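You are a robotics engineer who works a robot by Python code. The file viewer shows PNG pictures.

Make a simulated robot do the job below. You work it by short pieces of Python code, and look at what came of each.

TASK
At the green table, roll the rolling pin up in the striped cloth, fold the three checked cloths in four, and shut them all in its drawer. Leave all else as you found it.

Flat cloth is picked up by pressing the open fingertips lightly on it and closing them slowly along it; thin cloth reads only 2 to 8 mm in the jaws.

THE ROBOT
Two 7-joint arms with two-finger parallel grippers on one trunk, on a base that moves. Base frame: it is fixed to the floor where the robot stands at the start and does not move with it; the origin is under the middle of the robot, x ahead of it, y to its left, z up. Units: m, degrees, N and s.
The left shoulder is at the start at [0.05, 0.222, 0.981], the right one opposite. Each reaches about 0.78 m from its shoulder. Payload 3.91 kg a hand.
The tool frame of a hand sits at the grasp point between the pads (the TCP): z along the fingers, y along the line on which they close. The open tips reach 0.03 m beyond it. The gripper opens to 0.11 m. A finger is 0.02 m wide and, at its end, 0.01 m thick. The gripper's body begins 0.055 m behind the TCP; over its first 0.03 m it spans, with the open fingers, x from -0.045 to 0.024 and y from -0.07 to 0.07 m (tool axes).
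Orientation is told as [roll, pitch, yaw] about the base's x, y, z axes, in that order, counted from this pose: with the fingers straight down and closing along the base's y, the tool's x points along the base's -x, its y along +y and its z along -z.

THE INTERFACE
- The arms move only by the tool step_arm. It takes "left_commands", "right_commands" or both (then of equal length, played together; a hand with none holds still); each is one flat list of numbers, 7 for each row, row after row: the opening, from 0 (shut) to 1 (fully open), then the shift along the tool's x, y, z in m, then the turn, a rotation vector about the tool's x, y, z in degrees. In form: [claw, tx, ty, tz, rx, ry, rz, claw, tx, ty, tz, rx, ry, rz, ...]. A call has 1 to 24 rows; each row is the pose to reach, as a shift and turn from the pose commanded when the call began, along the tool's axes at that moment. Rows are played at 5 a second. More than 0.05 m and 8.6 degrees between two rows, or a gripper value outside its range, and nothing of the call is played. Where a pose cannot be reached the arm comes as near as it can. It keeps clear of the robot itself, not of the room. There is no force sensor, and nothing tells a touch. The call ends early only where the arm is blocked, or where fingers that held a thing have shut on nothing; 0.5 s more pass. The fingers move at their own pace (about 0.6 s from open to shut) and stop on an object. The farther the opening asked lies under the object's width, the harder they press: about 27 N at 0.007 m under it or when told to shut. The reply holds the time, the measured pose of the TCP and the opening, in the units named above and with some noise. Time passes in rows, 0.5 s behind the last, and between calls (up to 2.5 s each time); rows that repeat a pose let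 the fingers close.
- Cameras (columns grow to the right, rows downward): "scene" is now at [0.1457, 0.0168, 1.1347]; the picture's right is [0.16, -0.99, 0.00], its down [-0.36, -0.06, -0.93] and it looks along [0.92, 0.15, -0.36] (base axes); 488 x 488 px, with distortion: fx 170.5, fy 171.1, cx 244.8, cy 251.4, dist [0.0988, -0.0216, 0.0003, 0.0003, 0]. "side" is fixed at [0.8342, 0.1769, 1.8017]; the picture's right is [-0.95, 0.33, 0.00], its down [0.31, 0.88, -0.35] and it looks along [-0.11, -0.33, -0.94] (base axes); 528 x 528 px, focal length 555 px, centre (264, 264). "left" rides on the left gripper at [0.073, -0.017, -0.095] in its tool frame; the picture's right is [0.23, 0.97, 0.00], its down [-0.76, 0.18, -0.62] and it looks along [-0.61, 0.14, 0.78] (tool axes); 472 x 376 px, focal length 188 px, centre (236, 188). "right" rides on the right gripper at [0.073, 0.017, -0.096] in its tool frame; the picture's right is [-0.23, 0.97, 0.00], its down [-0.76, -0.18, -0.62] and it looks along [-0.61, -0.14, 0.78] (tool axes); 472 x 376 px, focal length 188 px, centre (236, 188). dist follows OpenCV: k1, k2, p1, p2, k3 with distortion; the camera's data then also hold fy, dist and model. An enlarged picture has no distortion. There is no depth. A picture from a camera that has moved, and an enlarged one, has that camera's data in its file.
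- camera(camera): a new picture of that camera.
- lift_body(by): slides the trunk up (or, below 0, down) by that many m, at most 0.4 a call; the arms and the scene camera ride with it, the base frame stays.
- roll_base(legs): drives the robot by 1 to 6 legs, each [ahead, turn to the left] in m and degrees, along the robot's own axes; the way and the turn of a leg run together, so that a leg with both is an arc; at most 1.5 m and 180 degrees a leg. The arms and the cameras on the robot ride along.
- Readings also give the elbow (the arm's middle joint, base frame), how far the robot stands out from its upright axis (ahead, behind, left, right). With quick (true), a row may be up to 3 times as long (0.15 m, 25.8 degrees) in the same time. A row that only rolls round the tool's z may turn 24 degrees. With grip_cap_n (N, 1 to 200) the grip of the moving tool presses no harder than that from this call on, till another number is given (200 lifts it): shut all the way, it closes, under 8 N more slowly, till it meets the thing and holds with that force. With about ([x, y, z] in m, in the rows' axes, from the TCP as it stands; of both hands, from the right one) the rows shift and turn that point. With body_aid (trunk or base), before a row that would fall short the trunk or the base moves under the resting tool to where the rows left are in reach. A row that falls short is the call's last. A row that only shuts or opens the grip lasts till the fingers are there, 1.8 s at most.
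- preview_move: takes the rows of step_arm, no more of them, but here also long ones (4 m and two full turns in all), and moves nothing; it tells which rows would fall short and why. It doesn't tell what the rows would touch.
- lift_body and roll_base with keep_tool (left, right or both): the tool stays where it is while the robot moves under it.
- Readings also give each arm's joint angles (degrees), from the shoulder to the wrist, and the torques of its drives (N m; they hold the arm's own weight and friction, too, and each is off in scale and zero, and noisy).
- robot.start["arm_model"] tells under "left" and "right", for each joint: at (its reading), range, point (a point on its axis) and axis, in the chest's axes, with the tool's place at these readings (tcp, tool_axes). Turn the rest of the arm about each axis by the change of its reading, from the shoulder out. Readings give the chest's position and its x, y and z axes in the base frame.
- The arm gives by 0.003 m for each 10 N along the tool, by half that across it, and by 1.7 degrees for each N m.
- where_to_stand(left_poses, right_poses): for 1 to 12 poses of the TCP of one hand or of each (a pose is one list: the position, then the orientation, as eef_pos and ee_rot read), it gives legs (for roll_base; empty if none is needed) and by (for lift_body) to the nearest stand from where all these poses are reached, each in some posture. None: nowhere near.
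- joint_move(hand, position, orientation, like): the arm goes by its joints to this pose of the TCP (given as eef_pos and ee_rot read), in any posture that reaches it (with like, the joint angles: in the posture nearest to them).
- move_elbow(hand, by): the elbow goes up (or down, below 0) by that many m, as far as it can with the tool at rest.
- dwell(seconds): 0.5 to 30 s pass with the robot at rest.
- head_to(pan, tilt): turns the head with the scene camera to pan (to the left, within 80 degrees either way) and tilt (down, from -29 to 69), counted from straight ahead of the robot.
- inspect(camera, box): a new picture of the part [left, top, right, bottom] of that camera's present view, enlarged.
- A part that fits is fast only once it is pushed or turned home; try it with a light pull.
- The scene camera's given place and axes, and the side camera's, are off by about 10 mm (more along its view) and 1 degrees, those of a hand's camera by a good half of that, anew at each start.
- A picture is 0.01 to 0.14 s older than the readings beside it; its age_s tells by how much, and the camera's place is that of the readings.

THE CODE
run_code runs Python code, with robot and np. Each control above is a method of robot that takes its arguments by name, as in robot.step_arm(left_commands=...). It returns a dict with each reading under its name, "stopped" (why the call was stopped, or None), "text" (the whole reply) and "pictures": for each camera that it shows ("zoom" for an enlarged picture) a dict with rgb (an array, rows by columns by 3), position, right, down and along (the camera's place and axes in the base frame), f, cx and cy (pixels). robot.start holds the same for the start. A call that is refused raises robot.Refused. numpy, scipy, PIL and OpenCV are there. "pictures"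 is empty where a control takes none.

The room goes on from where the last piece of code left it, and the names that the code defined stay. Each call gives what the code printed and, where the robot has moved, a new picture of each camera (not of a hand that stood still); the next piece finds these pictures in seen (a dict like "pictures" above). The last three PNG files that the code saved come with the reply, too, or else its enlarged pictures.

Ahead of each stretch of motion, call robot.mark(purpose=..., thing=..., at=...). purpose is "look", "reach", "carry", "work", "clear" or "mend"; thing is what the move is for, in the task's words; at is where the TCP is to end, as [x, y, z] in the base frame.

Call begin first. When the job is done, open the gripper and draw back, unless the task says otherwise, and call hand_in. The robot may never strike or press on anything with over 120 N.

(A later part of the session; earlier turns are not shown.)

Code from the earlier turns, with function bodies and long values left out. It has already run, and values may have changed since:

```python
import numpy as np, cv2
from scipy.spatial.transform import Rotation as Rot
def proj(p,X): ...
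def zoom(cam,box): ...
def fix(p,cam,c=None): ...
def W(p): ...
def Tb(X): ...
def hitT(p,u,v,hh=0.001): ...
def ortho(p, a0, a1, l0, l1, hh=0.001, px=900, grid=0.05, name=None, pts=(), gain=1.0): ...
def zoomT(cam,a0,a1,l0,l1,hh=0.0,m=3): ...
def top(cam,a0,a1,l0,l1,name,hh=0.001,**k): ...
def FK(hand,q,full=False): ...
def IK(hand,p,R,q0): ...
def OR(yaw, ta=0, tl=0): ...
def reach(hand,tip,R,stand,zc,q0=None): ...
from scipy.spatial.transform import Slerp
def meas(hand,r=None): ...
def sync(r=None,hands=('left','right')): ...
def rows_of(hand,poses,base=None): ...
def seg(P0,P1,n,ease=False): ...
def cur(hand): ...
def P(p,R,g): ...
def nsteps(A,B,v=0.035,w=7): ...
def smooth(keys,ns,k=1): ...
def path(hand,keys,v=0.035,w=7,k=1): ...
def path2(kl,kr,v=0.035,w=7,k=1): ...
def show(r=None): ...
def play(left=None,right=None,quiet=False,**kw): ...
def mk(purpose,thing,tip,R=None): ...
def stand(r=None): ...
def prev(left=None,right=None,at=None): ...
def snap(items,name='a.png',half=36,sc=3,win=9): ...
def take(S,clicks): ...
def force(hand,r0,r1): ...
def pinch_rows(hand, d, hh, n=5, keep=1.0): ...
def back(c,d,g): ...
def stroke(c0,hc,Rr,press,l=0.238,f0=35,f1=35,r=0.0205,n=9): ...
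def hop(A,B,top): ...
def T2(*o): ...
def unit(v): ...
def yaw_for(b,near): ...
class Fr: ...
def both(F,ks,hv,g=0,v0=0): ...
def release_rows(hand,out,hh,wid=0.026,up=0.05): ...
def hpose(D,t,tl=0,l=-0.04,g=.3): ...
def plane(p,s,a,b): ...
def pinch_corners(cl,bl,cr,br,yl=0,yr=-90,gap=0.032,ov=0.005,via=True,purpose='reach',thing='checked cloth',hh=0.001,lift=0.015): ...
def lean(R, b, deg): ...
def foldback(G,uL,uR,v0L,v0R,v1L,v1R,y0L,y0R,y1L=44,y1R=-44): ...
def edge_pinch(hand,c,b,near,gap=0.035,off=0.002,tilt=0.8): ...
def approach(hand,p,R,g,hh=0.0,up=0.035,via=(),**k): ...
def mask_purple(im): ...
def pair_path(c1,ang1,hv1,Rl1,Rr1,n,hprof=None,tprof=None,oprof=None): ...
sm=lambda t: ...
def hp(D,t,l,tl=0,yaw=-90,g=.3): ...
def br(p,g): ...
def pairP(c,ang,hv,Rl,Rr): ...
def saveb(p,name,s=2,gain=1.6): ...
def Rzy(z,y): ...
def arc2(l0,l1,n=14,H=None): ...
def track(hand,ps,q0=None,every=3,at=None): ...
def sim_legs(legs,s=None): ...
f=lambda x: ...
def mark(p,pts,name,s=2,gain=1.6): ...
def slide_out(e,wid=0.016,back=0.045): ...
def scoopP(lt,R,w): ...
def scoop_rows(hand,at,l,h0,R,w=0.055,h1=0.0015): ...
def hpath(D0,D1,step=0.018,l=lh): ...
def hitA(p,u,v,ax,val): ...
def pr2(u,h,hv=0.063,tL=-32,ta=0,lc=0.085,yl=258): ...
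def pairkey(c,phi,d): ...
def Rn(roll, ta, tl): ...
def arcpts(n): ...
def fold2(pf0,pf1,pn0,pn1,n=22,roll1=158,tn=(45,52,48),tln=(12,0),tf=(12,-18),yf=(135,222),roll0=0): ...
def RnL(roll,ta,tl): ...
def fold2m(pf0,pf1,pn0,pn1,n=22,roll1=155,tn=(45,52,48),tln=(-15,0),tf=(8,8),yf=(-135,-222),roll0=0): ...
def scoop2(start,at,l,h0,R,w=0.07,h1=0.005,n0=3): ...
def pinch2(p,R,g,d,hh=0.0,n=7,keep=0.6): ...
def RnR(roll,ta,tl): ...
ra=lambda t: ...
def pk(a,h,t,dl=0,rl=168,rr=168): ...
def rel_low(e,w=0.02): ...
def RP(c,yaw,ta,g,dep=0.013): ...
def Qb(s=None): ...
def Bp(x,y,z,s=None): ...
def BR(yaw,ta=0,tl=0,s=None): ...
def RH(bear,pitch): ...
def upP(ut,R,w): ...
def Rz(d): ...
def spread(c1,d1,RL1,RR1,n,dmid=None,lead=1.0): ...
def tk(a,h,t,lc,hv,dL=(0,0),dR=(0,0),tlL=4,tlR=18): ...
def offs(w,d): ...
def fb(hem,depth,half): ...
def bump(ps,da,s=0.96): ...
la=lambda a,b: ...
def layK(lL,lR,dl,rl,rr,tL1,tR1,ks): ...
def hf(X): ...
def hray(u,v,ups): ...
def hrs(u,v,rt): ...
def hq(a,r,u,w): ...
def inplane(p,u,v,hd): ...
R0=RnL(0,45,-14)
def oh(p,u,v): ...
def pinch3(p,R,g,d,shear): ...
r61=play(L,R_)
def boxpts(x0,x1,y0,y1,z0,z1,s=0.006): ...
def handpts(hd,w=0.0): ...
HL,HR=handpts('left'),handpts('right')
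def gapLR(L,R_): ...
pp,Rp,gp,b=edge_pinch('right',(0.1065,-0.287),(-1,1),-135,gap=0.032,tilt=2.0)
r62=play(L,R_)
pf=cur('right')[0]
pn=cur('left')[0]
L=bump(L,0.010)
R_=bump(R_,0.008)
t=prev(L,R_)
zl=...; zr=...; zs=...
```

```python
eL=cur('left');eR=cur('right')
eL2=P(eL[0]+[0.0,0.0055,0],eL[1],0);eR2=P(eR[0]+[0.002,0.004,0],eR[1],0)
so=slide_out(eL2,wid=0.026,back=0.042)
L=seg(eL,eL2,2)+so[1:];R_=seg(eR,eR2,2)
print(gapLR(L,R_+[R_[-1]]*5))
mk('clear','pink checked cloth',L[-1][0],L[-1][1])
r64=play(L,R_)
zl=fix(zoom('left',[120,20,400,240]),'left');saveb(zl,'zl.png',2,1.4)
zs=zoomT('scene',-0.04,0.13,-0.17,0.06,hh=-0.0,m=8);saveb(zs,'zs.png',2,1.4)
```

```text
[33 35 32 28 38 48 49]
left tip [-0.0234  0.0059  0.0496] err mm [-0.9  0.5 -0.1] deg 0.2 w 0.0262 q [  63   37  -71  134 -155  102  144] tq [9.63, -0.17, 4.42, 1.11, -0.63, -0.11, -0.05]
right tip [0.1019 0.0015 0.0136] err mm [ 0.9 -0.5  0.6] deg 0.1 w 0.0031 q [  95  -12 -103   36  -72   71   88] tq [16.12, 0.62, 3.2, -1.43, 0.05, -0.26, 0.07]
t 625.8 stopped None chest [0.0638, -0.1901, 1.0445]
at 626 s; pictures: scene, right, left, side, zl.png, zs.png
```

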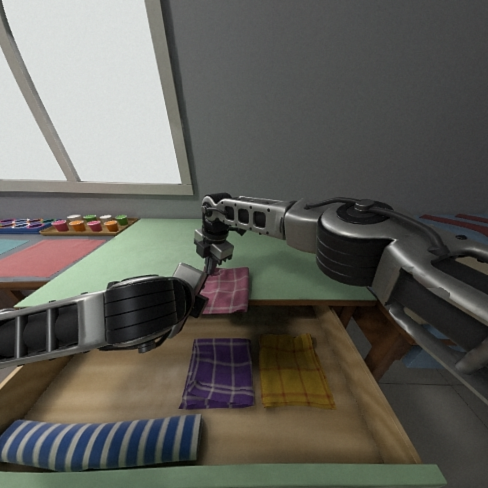

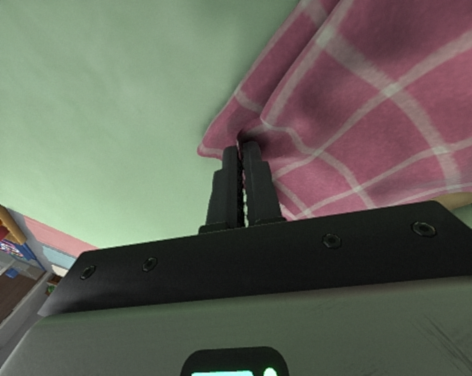

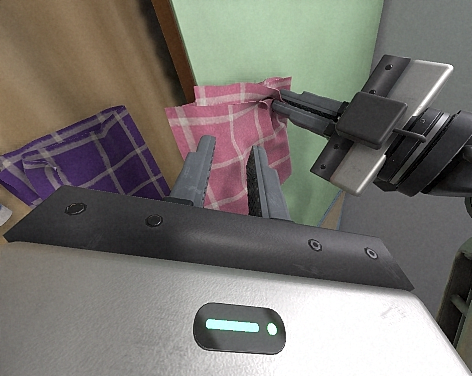

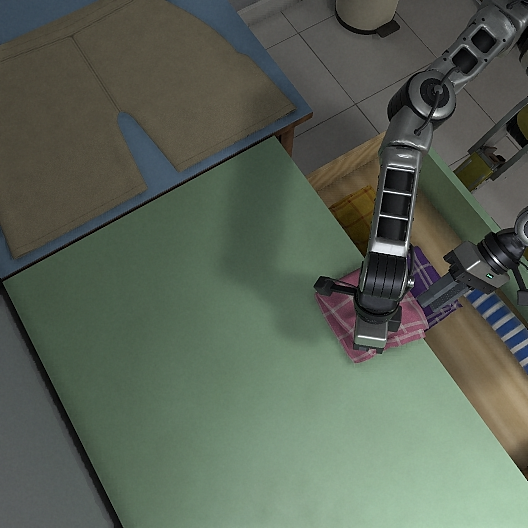

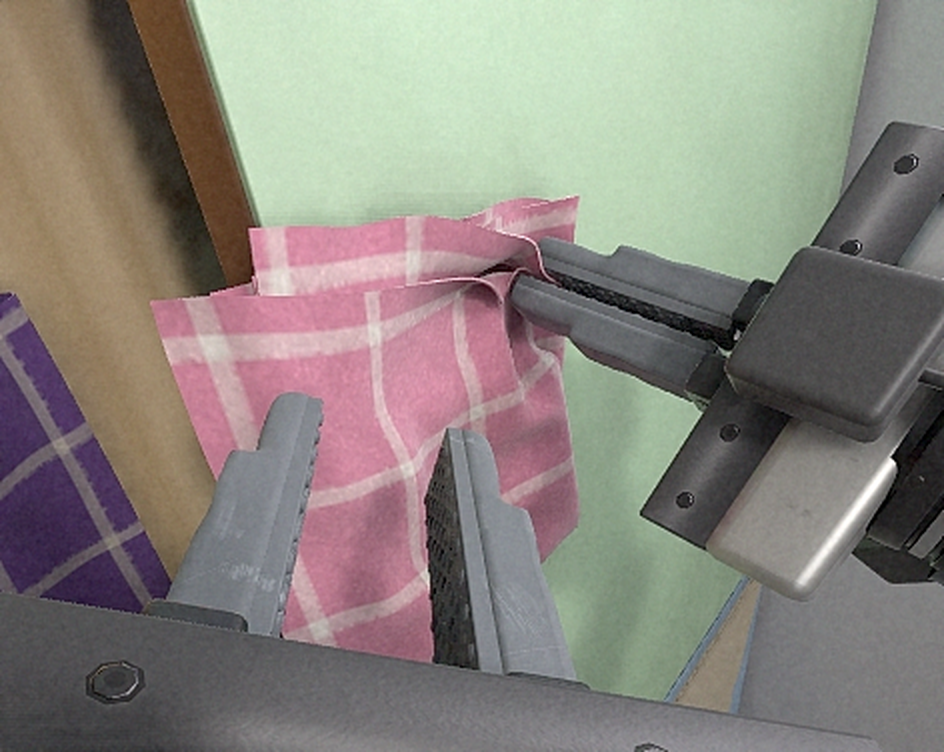

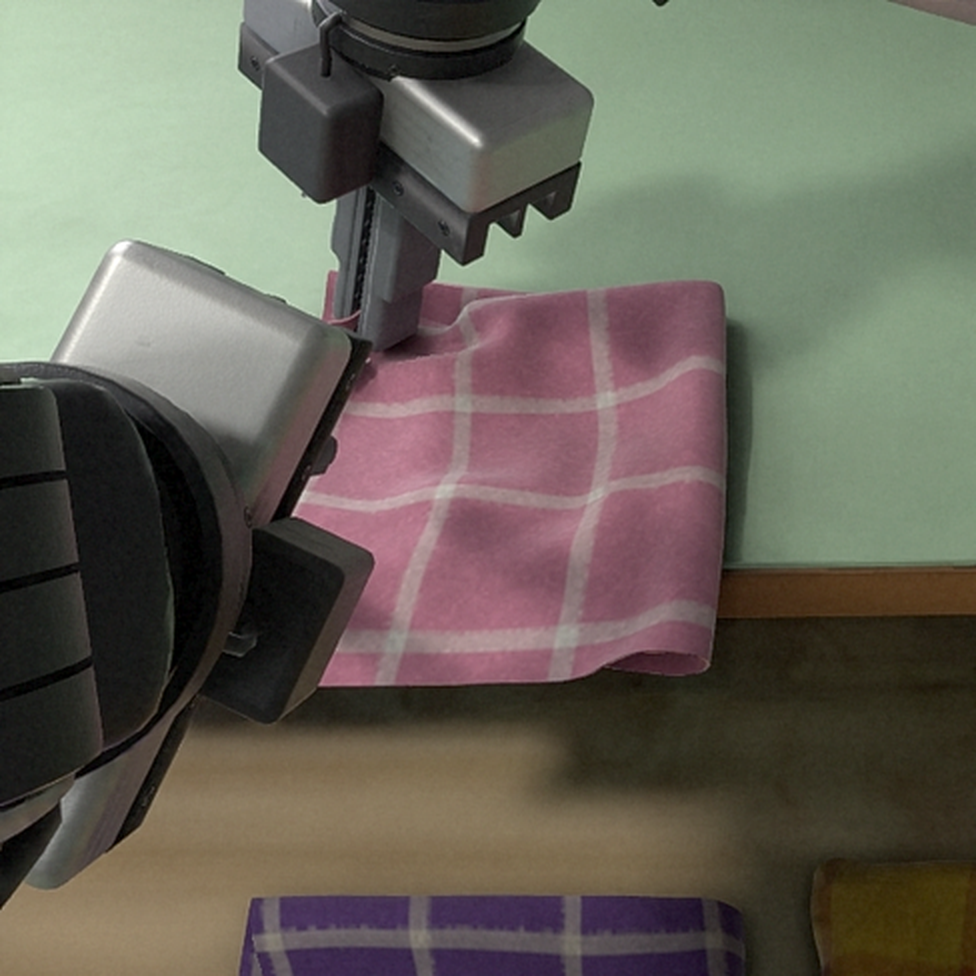

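```python
pR_,_,_=cur('right');out=unit([1,1,0]);q=pR_+[0.002,0.0,-0.001]
la=lambda a,b:OR(-222,a,b)
relR=[P(q,la(9,14),0),P(q+out*0.004,la(11,15),0.012/0.11),P(q+out*0.008+[0,0,0.001],la(13,17),0.018/0.11),P(q+[0.008,0.017,0.007],la(15,19),0.018/0.11),P(q+[0.009,0.028,0.02],la(16,21),0.018/0.11),P(q+[0.004,0.026,0.048],la(17,21),0.018/0.11)]
RL1=RnL(168,42,-10);RR1=RnR(163,42,10)
sl=scoopP((-0.058,0.006,-0.046),RL1,0.086);sr=scoopP((-0.056,-0.103,-0.044),RR1,0.086)
e=cur('left')
Ls=smooth([e,P((-0.056,0.008,0.035),RL1,0.55),sl],[4,5])
Rs=relR+smooth([relR[-1],P((0.06,-0.085,0.08),OR(-238,18,10),0.3),P((-0.034,-0.106,0.045),RR1,0.6),sr],[4,5,3])
Ls=Ls+[Ls[-1]]*(len(Rs)-len(Ls))
print(gapLR(Ls,Rs))
track('left',Ls,every=4);track('right',Rs,every=4);t=prev(Ls,Rs)
if 'every row' in t:
    mk('clear','pink checked cloth',relR[-1][0],relR[-1][1])
    play(Ls[:6],Rs[:6],quiet=True)
    mk('reach','pink checked cloth',sr[0],RR1)
    r65=play(Ls[6:],Rs[6:]);print(Tb(r65['left_elbow']),Tb(r65['right_elbow']))
    zd=top('side',-0.08,0.18,-0.2,0.1,'td.png',grid=0.02,gain=1.2)
    zl=fix(zoom('left',[90,20,390,260]),'left');saveb(zl,'zl.png',2,1.4)
    zr=fix(zoom('right',[90,20,390,260]),'right');saveb(zr,'zr.png',2,1.7)
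```

```text
[54 59 66 69 67 58 47 39 47 55 50 41 35 31 28 18  7  3]
0 [  61.   38.  -68.  136. -152.  100.  146.] 0.0 elbow [-0.208  0.291  0.114] wrist [-0.192  0.015  0.196]
4 [  54.   44.  -63.  139. -147.   91.  152.] 0.0 elbow [-0.239  0.316  0.1  ] wrist [-0.195  0.044  0.186]
8 [  50.   43.  -67.  131. -154.   84.  151.] 0.0 elbow [-0.243  0.309  0.084] wrist [-0.173  0.035  0.144]
12 [  50.   43.  -67.  131. -154.   84.  151.] 0.0 elbow [-0.243  0.309  0.084] wrist [-0.173  0.035  0.144]
16 [  50.   43.  -67.  131. -154.   84.  151.] 0.0 elbow [-0.243  0.309  0.084] wrist [-0.173  0.035  0.144]
17 [  50.   43.  -67.  131. -154.   84.  151.] 0.0 elbow [-0.243  0.309  0.084] wrist [-0.173  0.035  0.144]
0 [  95.   -9. -104.   41.  -73.   68.   91.] 0.0 elbow [-0.133 -0.256  0.247] wrist [ 0.069 -0.051  0.223]
4 [  97.   -7. -104.   49.  -76.   57.   96.] 0.0 elbow [-0.131 -0.269  0.256] wrist [ 0.053 -0.048  0.229]
8 [ 109.    9. -108.   77.  -79.   61.  121.] 0.0 elbow [-0.14  -0.351  0.319] wrist [ 0.004 -0.104  0.279]
12 [ 116.   19. -115.  112. -108.   57.  166.] 0.0 elbow [-0.161 -0.403  0.345] wrist [-0.113 -0.138  0.241]
16 [  80.   23.  -93.  122. -145.   86.  171.] 0.0 elbow [-0.145 -0.421  0.176] wrist [-0.174 -0.134  0.166]
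17 [  77.   22.  -94.  120. -148.   85.  171.] 0.0 elbow [-0.146 -0.416  0.161] wrist [-0.172 -0.129  0.146]
every row is in reach
left tip [-0.0291 -0.0027 -0.0166] err mm [-1.3  0.1  0.1] deg 0.1 w 0.0864 q [  51   43  -68  132 -154   83  152] tq [8.66, 1.25, 4.37, 1.98, -0.58, -0.49, -0.1]
right tip [-0.0266 -0.0907 -0.015 ] err mm [ 0.3 -0.1 -0.1] deg 0.3 w 0.086 q [  78   22  -96  120 -148   84  173] tq [12.67, -0.15, 5.64, 1.2, -0.48, 0.0, 0.03]
t 630.7 stopped None chest [0.0638, -0.1901, 1.0457]
[-0.2422  0.3103  0.088 ] [-0.1446 -0.4155  0.169 ]
at 631 s; pictures: scene, right, left, side, td.png, zl.png, zr.png
```

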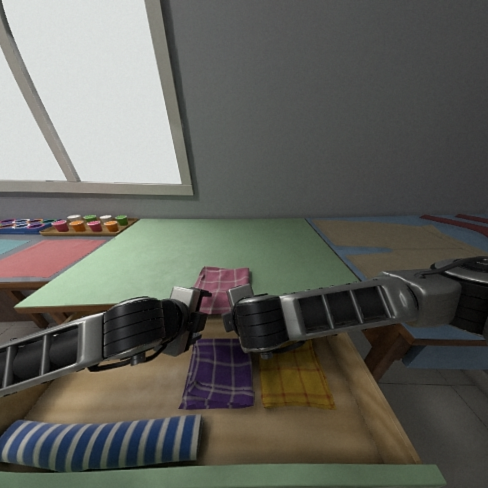

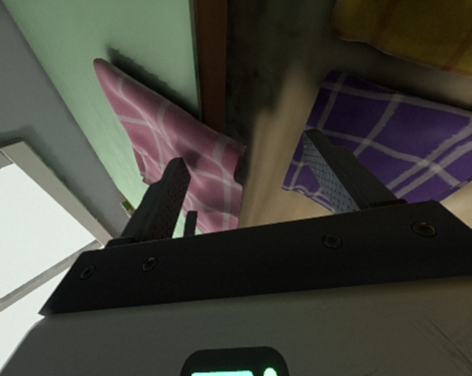

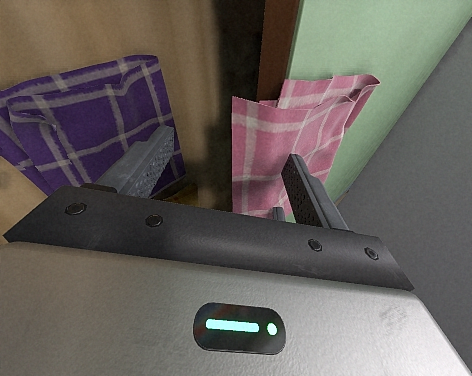

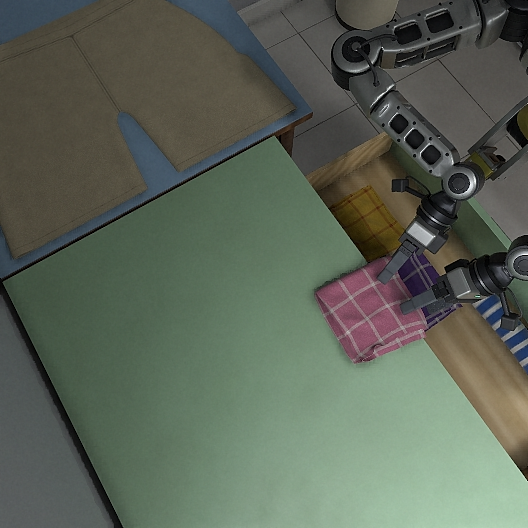

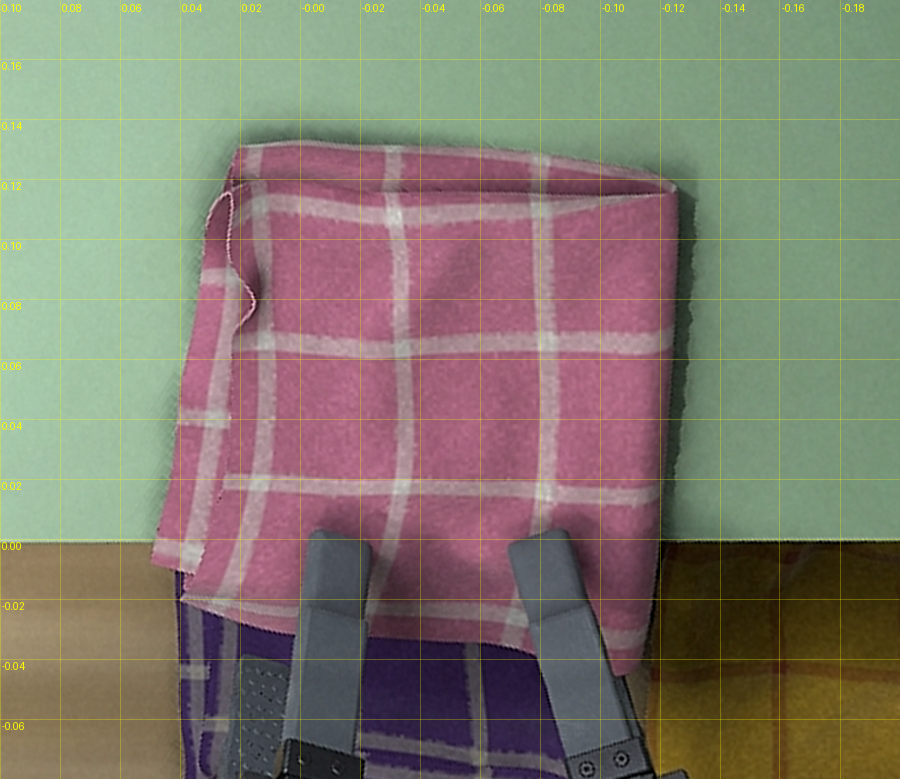

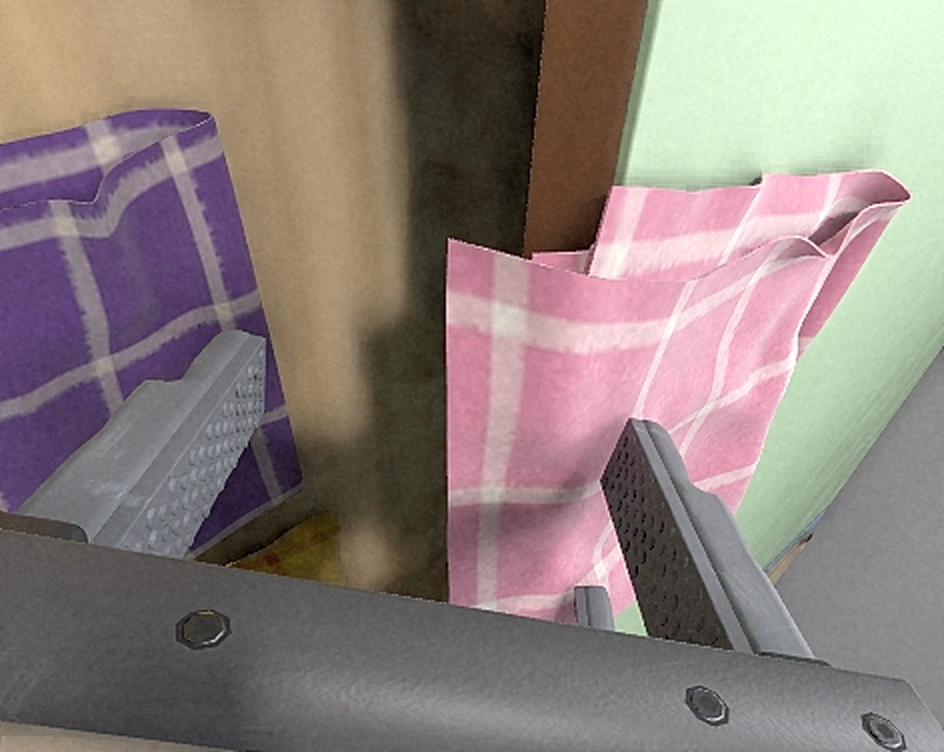

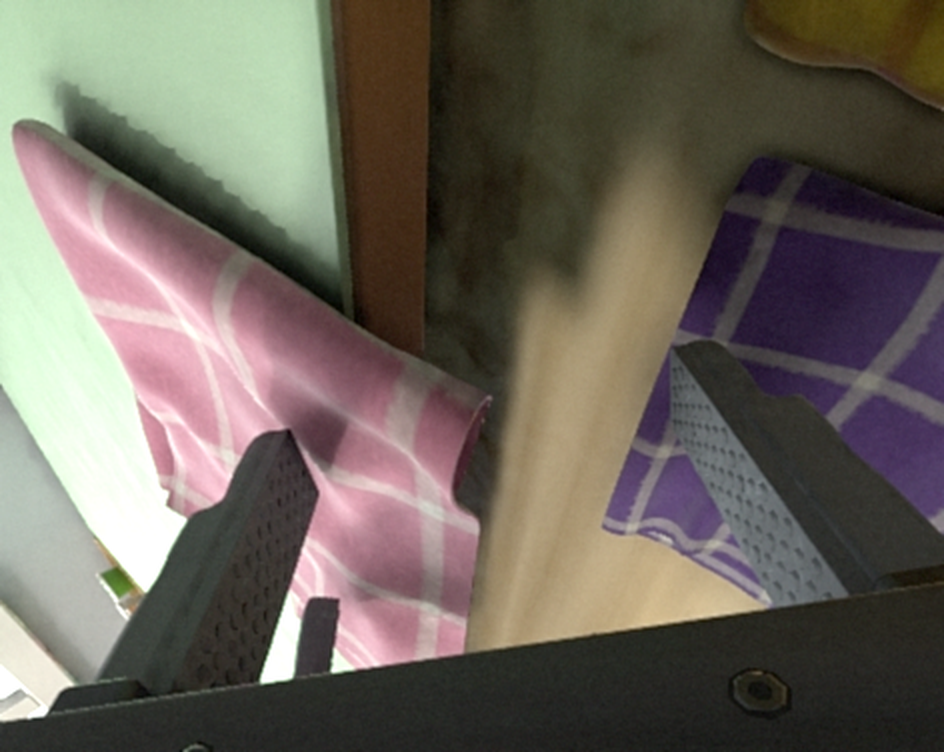

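```python
def uvT(p,a,l): return proj(p,W((a,l,0.001)))
for n,(u,v),(a,l) in(('L4 corner',(448,238),(-0.0205,0.0395)),('L3 corner',(613,186),(-0.007,0.049)),('L4 x1',(509,327),(-0.021,0.0245)),('L4 x2',(490,496),(-0.022,-0.023))):
    q=uvT(zd,a,l);print(n,T2((zl,2,u,v),(zd,1,q[0],q[1])))
print('L1 corner',[np.round(hitA(zl,533/2,254/2,0,a_),4) for a_ in(-0.015,-0.02,-0.025)])
print('L4 hem',[np.round(hitA(zl,447/2,400/2,0,a_),4) for a_ in(-0.03,-0.035,-0.04)])
q=uvT(zd,-0.045,-0.11);print('tube',T2((zr,2,491,400),(zd,1,q[0],q[1])))
zs=zoomT('scene',-0.06,0.03,-0.13,0.05,hh=-0.01,m=6);saveb(zs,'zs.png',2,1.6)
```

```text
L4 corner (array([-0.0276,  0.0386, -0.017 ]), [0.0003, 0.0003])
L3 corner (array([-0.0062,  0.0487,  0.0036]), [0.0004, 0.0004])
L4 x1 (array([-0.0229,  0.024 , -0.0034]), [0.0003, 0.0003])
L4 x2 (array([-0.0244, -0.024 , -0.0037]), [0.0008, 0.0008])
L1 corner [array([-0.015 ,  0.0353, -0.006 ]), array([-0.02  ,  0.0382, -0.0016]), array([-0.025 ,  0.0412,  0.0028])]
L4 hem [array([-0.03  ,  0.0023, -0.0149]), array([-0.035 ,  0.0081, -0.0089]), array([-0.04  ,  0.0139, -0.003 ])]
tube (array([-0.0424, -0.1121,  0.0015]), [0.0033, 0.0033])
at 631 s; pictures: zs.png
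```

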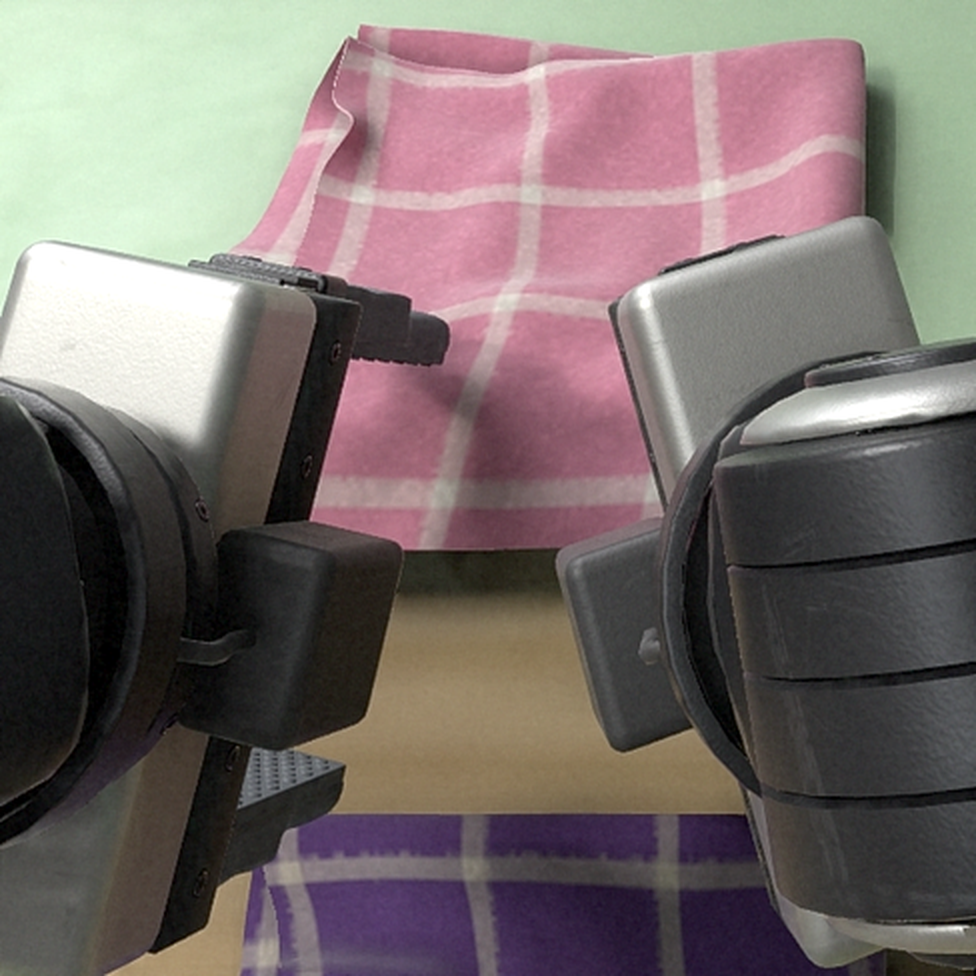

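```python
RL1=RnL(168,47,-10);RR1=RnR(163,44,10)
kL=[((-0.04,-0.042),0.084),((-0.022,-0.036),0.08),((-0.014,-0.027),0.072),((-0.009,-0.017),0.062),((-0.007,-0.008),0.054),((-0.004,0.002),0.044),((0.001,0.008),0.036),((0.005,0.011),0.028),((0.006,0.011),0.0125)]
kR=[((-0.04,-0.043),0.086),((-0.022,-0.04),0.086),((-0.012,-0.033),0.082),((-0.009,-0.023),0.074),((-0.008,-0.012),0.064),((-0.008,-0.002),0.052),((-0.007,0.005),0.038),((-0.006,0.009),0.026),((-0.006,0.009),0.0125)]
RL0=cur('left')[1];slp=Slerp([0,1],Rot.from_matrix([RL0,RL1]))
L=[scoopP((a,0.016 if i else 0.012,h),slp(min(1,(i+1)/2)).as_matrix(),w) for i,((a,h),w) in enumerate(kL)];R_=[scoopP((a,-0.097 if i else -0.101,h),RR1,w) for i,((a,h),w) in enumerate(kR)]
eL=scoopP((0.006,0.016,0.011),RL1,0.005);eR=scoopP((-0.006,-0.097,0.009),RR1,0.005)
L+=[P(eL[0],RL1,0)]*2;R_+=[P(eR[0],RR1,0)]*2
print(gapLR(L,R_));t=prev(L,R_)
if 'every row' in t:
    r66=play(L,R_);print(force('left',r65,r66),force('right',r65,r66))
    zl=fix(zoom('left',[150,70,330,210]),'left');saveb(zl,'zl.png',2,1.3)
    zr=fix(zoom('right',[150,70,330,210]),'right');saveb(zr,'zr.png',2,1.8)
    zd=top('side',-0.08,0.18,-0.2,0.1,'td.png',grid=0.02,gain=1.2)
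```

```text
[ 3  3  5  7  9 11 15 18 22 23 23]
every row is in reach
left tip [0.0065 0.0151 0.0134] err mm [-1.1 -0.4  0.6] deg 0.3 w 0.0031 q [  53   46  -64  129 -153   79  148] tq [8.03, 3.4, 3.98, 1.2, -0.29, -0.01, -0.13]
right tip [-0.0033 -0.0963  0.0111] err mm [ 1.1 -0.   0.3] deg 0.3 w 0.0041 q [  78   23  -91  118 -147   84  166] tq [12.06, -0.21, 5.47, 0.91, -0.44, 0.14, 0.06]
t 633.3 stopped None chest [0.0638, -0.1902, 1.0448]
[ 1.593  -4.1927  0.8132] [-0.766  -0.5189  1.412 ]
at 633 s; pictures: scene, right, left, side, zl.png, zr.png, td.png
```

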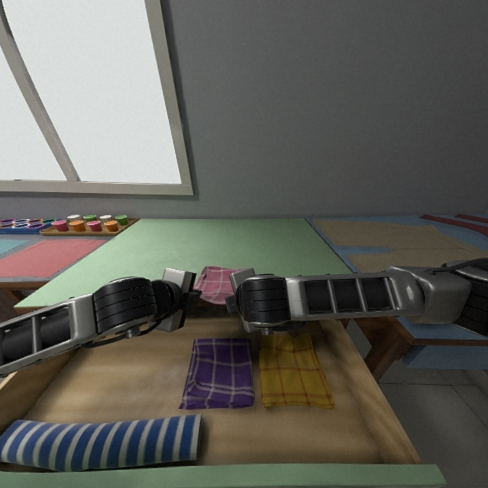

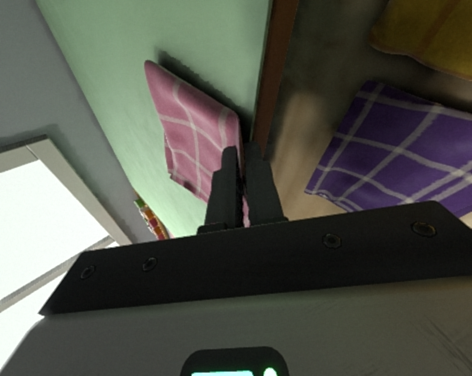

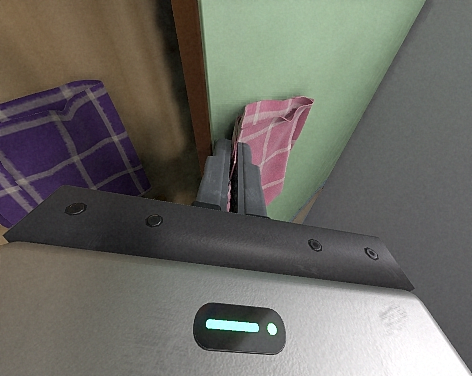

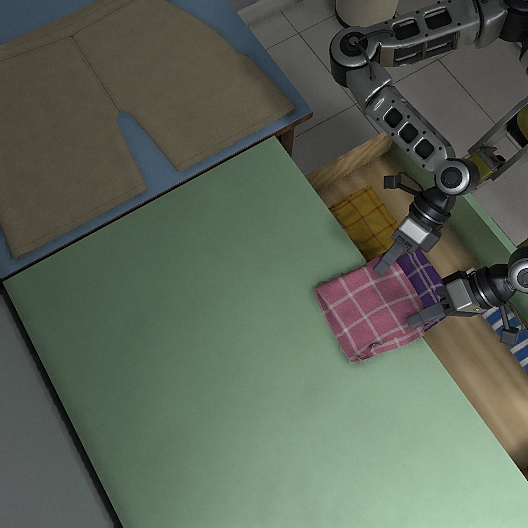

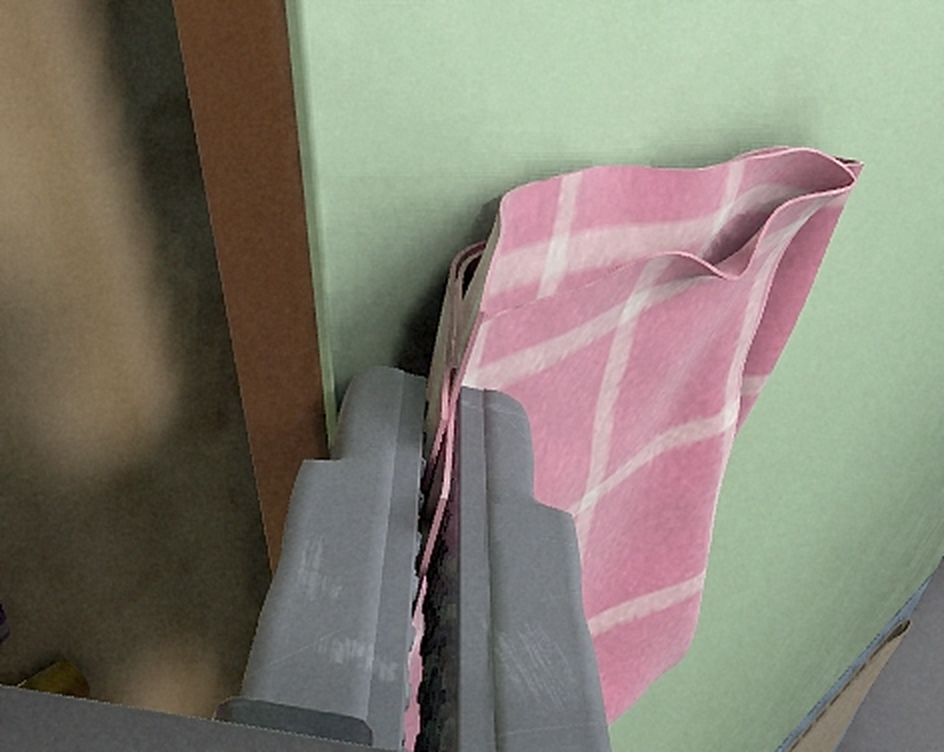

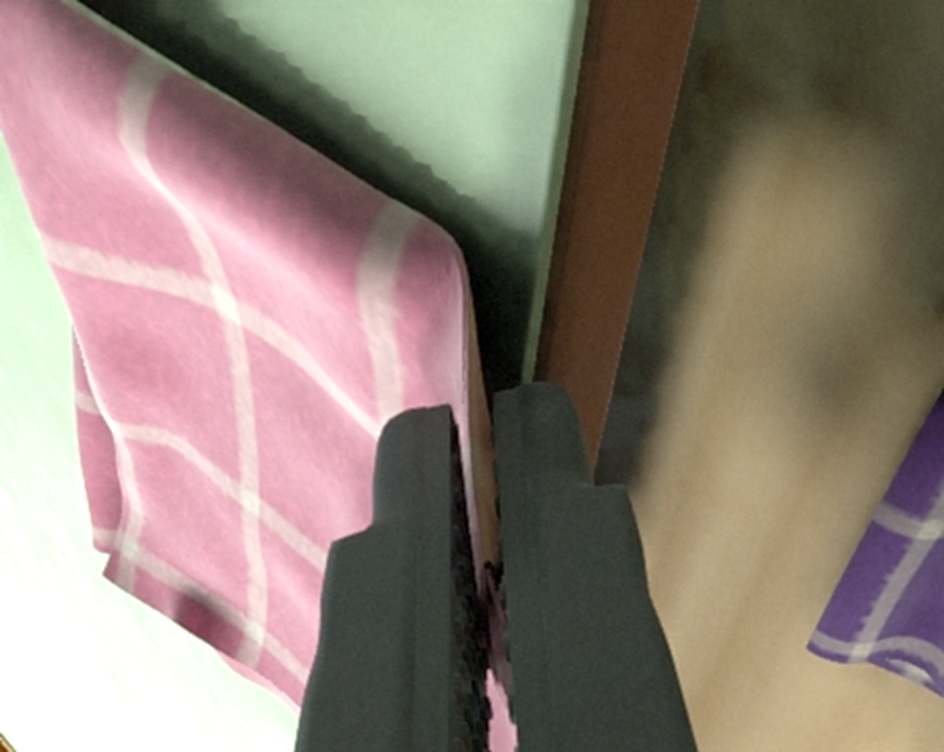

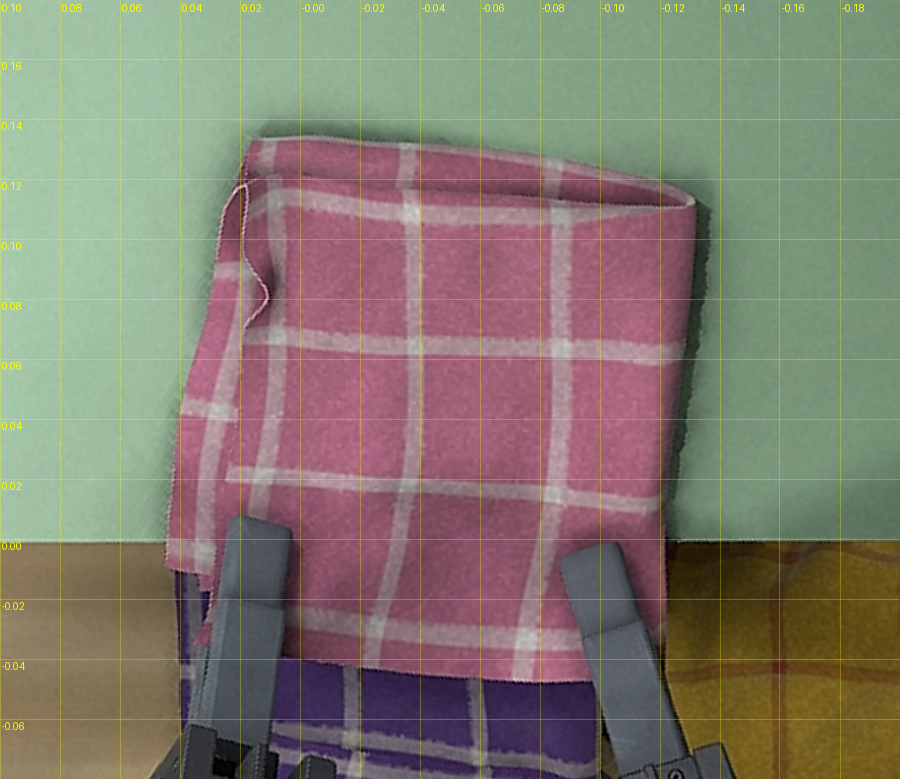

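```python
zs=zoomT('scene',-0.26,0.0,-0.05,0.35,hh=-0.135,m=4);saveb(zs,'zs.png',2,1.5)
zd=zoomT('side',-0.27,-0.05,-0.05,0.25,hh=-0.12,m=4);saveb(zd,'zd.png',2,1.5)
```

```text
at 633 s; pictures: zs.png, zd.png
```

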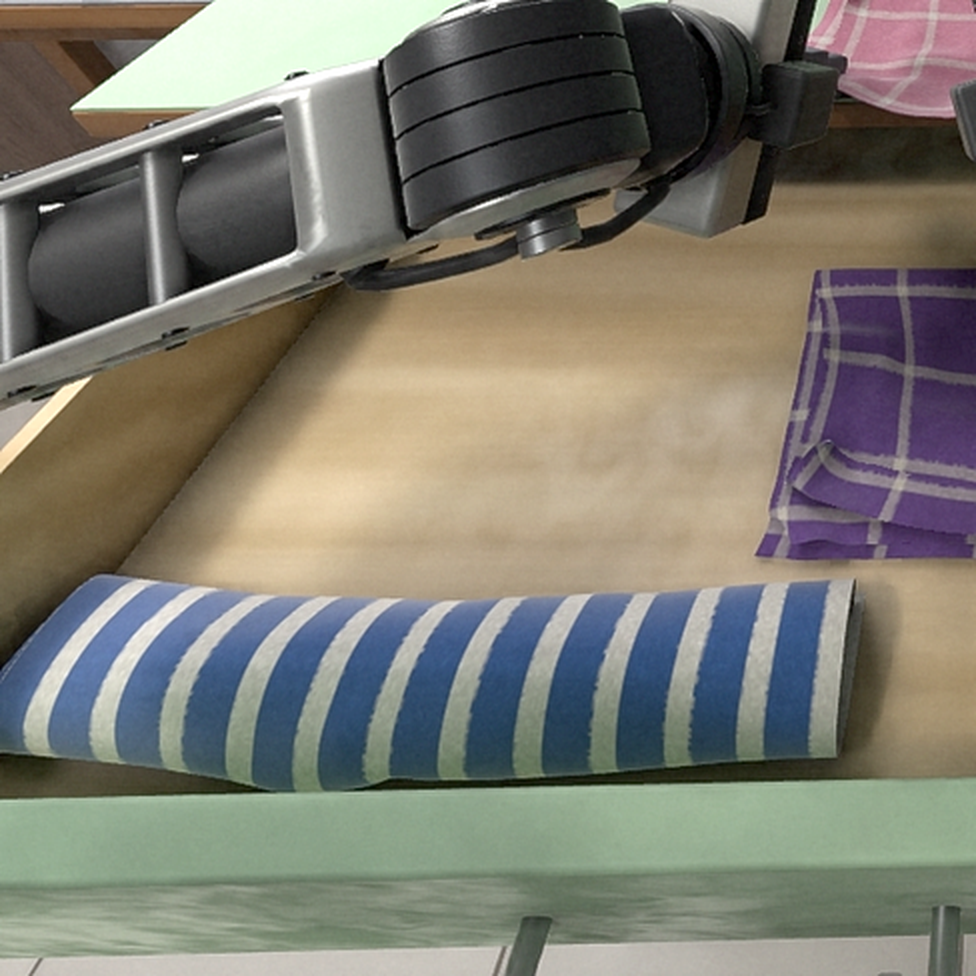

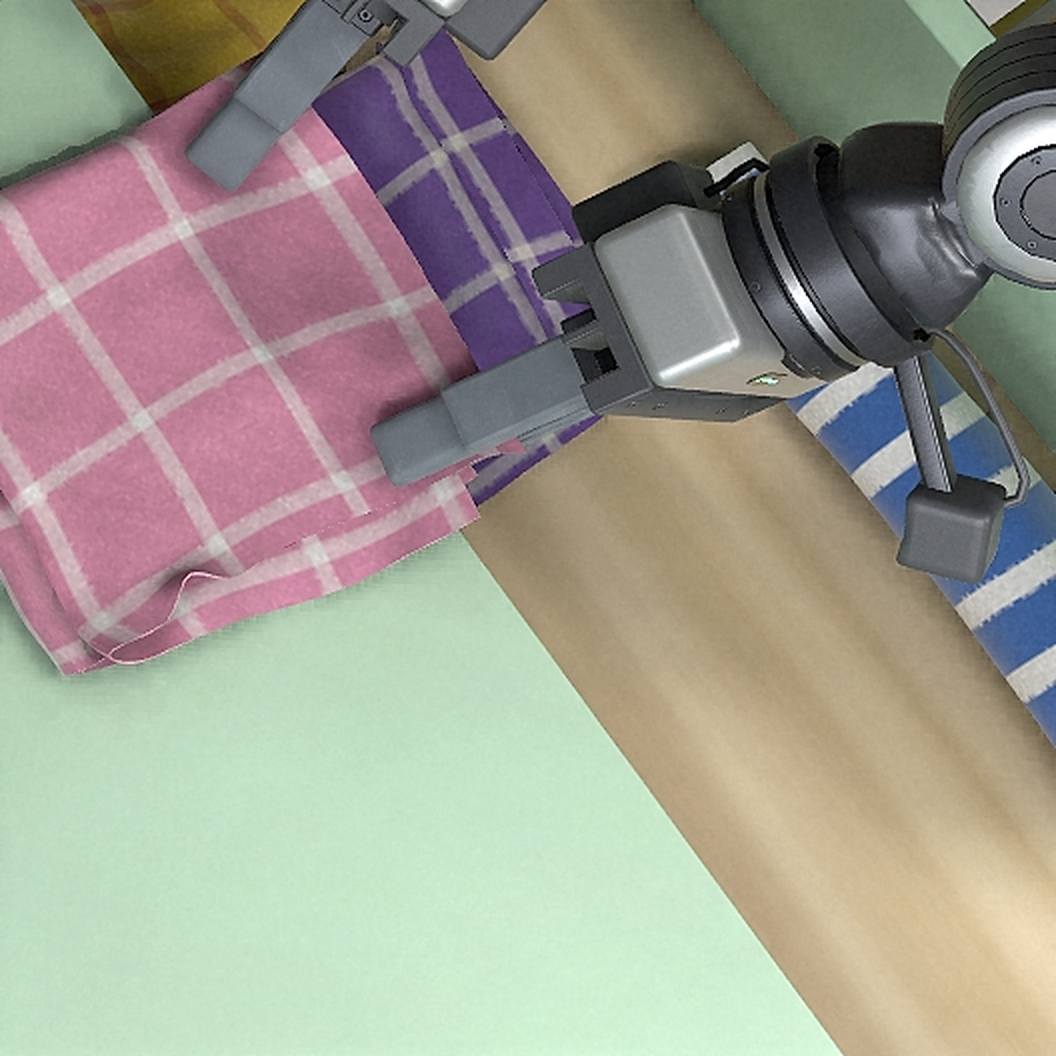

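```python
for u,v in((800,415),(900,545),(1040,730)): print('side far edge',[np.round(hitT(zd,u/2,v/2,h_),3) for h_ in(-0.135,-0.12)])
for u,v in((700,588),(500,597),(300,595)): print('scene far sil',[np.round(hitT(zs,u/2,v/2,h_),3) for h_ in(-0.12,-0.10,-0.09)])
for u,v in((700,765),(500,780),(330,790)): print('scene near sil',[np.round(hitT(zs,u/2,v/2,h_),3) for h_ in(-0.135,-0.125)])
lL=cur('left')[0][1];lR=cur('right')[0][1]
KP=[(-0.012,0.04,40,0),(-0.035,0.08,31,0.12),(-0.07,0.11,23,0.35),(-0.105,0.10,17,0.65),(-0.115,0.072,14,0.88),(-0.095,0.05,14,1),
      (-0.06,0.03,17,1),(-0.036,0.012,20,1),(-0.024,-0.002,22,1),(-0.030,-0.025,23,1),(-0.05,-0.053,22,1),(-0.075,-0.083,21,1),(-0.103,-0.11,21,1),(-0.128,-0.129,21,1)]
def layP(dl,rl,rr,tL1,tR1,ks):
    L=[];R_=[]
    for a,h,t,w in ks:
        d=0.004
        L.append(P((a+d*(h>0.01 or h<-0.07),lL+dl*w,h+d*0.6*(h<0.01 and h>-0.12)),RnL(168+(rl-168)*w,t,-10+(tL1+10)*w),0));R_.append(P((a-d*(h>0.01 or h<-0.07),lR+dl*w,h-d*0.6*(h<0.01 and h>-0.12)),RnR(163+(rr-163)*w,t,10+(tR1-10)*w),0))
    return L,R_
kl,kr=layP(0.19,170,163,-1,17,KP)
print(gapLR(kl,kr));track('left',kl,every=3);track('right',kr,every=2)
for hd,e,Hh in(('left',kl[-1],HL),('right',kr[-1],HR)):
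    X=e[0]+Hh@e[1].T;d=np.hypot(X[:,0]+0.208,X[:,2]+0.118)-0.028;f=X[X[:,2]<-0.028][:,0].min()
    print(hd,'roll clearance',d.min().round(3),'nearest a under panel top',f.round(3),'max l under wall top',X[X[:,2]<-0.045][:,1].max().round(3))
t=prev(kl,kr)
```

```text
side far edge [array([-0.185,  0.073, -0.135]), array([-0.178,  0.073, -0.12 ])]
side far edge [array([-0.185,  0.13 , -0.135]), array([-0.177,  0.129, -0.12 ])]
side far edge [array([-0.184,  0.208, -0.135]), array([-0.176,  0.207, -0.12 ])]
scene far sil [array([-0.183,  0.05 , -0.12 ]), array([-0.19 ,  0.044, -0.1  ]), array([-0.193,  0.04 , -0.09 ])]
scene far sil [array([-0.186,  0.141, -0.12 ]), array([-0.192,  0.13 , -0.1  ]), array([-0.195,  0.125, -0.09 ])]
scene far sil [array([-0.184,  0.233, -0.12 ]), array([-0.19 ,  0.218, -0.1  ]), array([-0.193,  0.211, -0.09 ])]
scene near sil [array([-0.236,  0.035, -0.135]), array([-0.238,  0.032, -0.125])]
scene near sil [array([-0.239,  0.115, -0.135]), array([-0.241,  0.111, -0.125])]
scene near sil [array([-0.241,  0.183, -0.135]), array([-0.243,  0.177, -0.125])]
[24 24 24 24 24 24 24 24 23 23 23 24 24 24]
0 [  59.   44.  -60.  130. -139.   87.  146.] 0.0 elbow [-0.228  0.316  0.118] wrist [-0.147  0.054  0.206]
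3 [ 66.  64. -43. 132. -94. 104. 140.] 0.0 elbow [-0.289  0.382  0.182] wrist [-0.165  0.155  0.31 ]
6 [  55.   72.  -48.  122. -105.   90.  125.] 0.0 elbow [-0.329  0.398  0.177] wrist [-0.12   0.209  0.24 ]
9 [  48.   71.  -52.  121. -117.   77.  125.] 0.0 elbow [-0.335  0.397  0.162] wrist [-0.116  0.209  0.18 ]
12 [  34.   78.  -59.  128. -130.   63.  135.] 0.0 elbow [-0.374  0.408  0.169] wrist [-0.178  0.209  0.098]
13 [  30.   81.  -62.  130. -136.   59.  139.] 0.0 elbow [-0.385  0.411  0.174] wrist [-0.203  0.209  0.076]
0 [  81.   23.  -86.  120. -137.   88.  165.] 0.0 elbow [-0.144 -0.422  0.185] wrist [-0.155 -0.134  0.206]
2 [  88.    9.  -72.  109. -111.   97.  166.] 0.0 elbow [-0.126 -0.351  0.223] wrist [-0.158 -0.077  0.308]
4 [  84.   -7.  -76.   96. -111.   92.  171.] 0.0 elbow [-0.131 -0.266  0.201] wrist [-0.17   0.01   0.277]
6 [  81.   -9.  -80.   84. -117.   83.  162.] 0.0 elbow [-0.135 -0.255  0.185] wrist [-0.126  0.029  0.231]
8 [  79.   -9.  -85.   79. -123.   76.  158.] 0.0 elbow [-0.137 -0.257  0.172] wrist [-0.103  0.029  0.191]
10 [  74.   -9.  -90.   82. -129.   74.  164.] 0.0 elbow [-0.144 -0.259  0.144] wrist [-0.129  0.029  0.14 ]
12 [  64.   -9.  -94.   87. -139.   75.  171.] 0.0 elbow [-0.161 -0.258  0.099] wrist [-0.182  0.029  0.084]
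13 [  57.   -9.  -93.   90. -145.   78.  171.] 0.0 elbow [-0.179 -0.258  0.069] wrist [-0.207  0.029  0.067]
left roll clearance 0.017 nearest a under panel top -0.237 max l under wall top 0.243
right roll clearance 0.004 nearest a under panel top -0.249 max l under wall top 0.109
every row is in reach
at 633 s; pictures: scene, side
```

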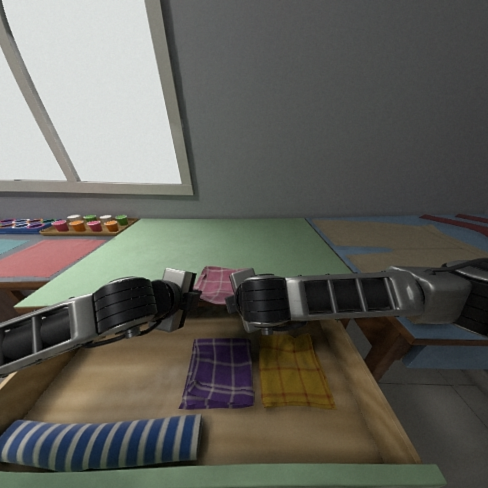

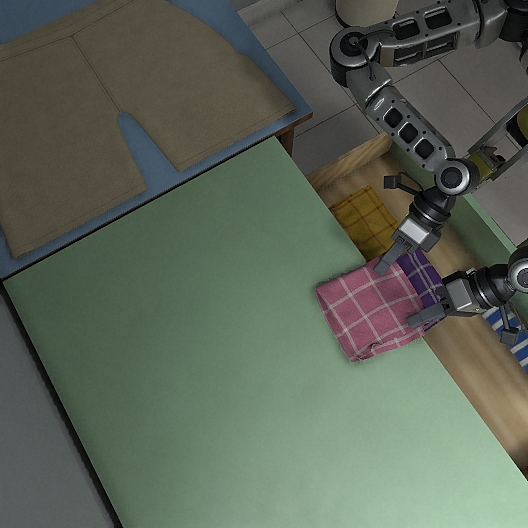

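```python
KP=[(-0.012,0.04,40,0),(-0.035,0.08,31,0.12),(-0.07,0.11,23,0.35),(-0.105,0.10,17,0.65),(-0.115,0.072,14,0.88),(-0.095,0.05,14,1),
      (-0.06,0.03,17,1),(-0.036,0.012,20,1),(-0.024,-0.002,22,1),(-0.030,-0.025,23,1),(-0.05,-0.053,22,1),(-0.075,-0.083,20,1),(-0.102,-0.11,19,1),(-0.125,-0.128,18,1)]
kl,kr=layP(0.187,170,165,-3,14,KP)
def clr(ps,Hh):
    o=[]
    for e in ps:
        X=e[0]+Hh@e[1].T;d=np.hypot(X[:,0]+0.21,X[:,2]+0.118)-0.028
        f=np.hypot(np.maximum(0,np.abs(X[:,0]+0.268)-0.009),np.maximum(0,X[:,2]+0.028));o.append((int(d.min()*1000),int(f.min()*1000)))
    return o
print('yellow ref',clr(rel_low(P((-0.138,0,-0.132),RnL(160,19,-17),0)),HL))
print(clr([kl[-1]]+rel_low(kl[-1]),HL),clr([kr[-1]]+rel_low(kr[-1]),HR),gapLR(kl,kr))
L,R_=path2(kl[:6],kr[:6],v=0.028);print(len(L));t=prev(L,R_)
if 'every row' in t:
    mk('carry','pink checked cloth',kr[-1][0],kr[-1][1])
    r67=play(L,R_)
    zl=fix(zoom('left',[90,20,390,260]),'left');saveb(zl,'zl.png',2,1.5)
    zr=fix(zoom('right',[90,20,390,260]),'right');saveb(zr,'zr.png',2,1.6)
    zs=zoomT('scene',-0.12,0.05,0.03,0.26,hh=-0.03,m=25);saveb(zs,'zs.png',2,1.5)
```

```text
yellow ref [(6, 6), (5, 4), (16, 0), (16, 0), (19, 0)]
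[(20, 28), (23, 28), (23, 26), (34, 20), (35, 18), (37, 20)] [(11, 18), (14, 18), (13, 15), (24, 10), (26, 8), (30, 10)] [24 24 24 24 24 23 23 23 22 22 22 23 23 23]
14
every row is in reach
left tip [-0.0918  0.2033  0.05  ] err mm [-0.8  0.8  0. ] deg 0.1 w 0.0031 q [ 55  76 -43 127 -97  93 126] tq [7.2, 5.7, 4.45, -0.19, -0.28, -0.08, -0.05]
right tip [-0.0983  0.0906  0.0497] err mm [ 0.7 -0.1 -0.3] deg 0.5 w 0.0037 q [  84  -12  -79   86 -112   90  168] tq [12.09, -0.6, 5.89, 0.99, -0.21, -0.15, 0.01]
t 636.6 stopped None chest [0.0638, -0.1902, 1.0444]
at 637 s; pictures: scene, right, left, side, zl.png, zr.png, zs.png
```

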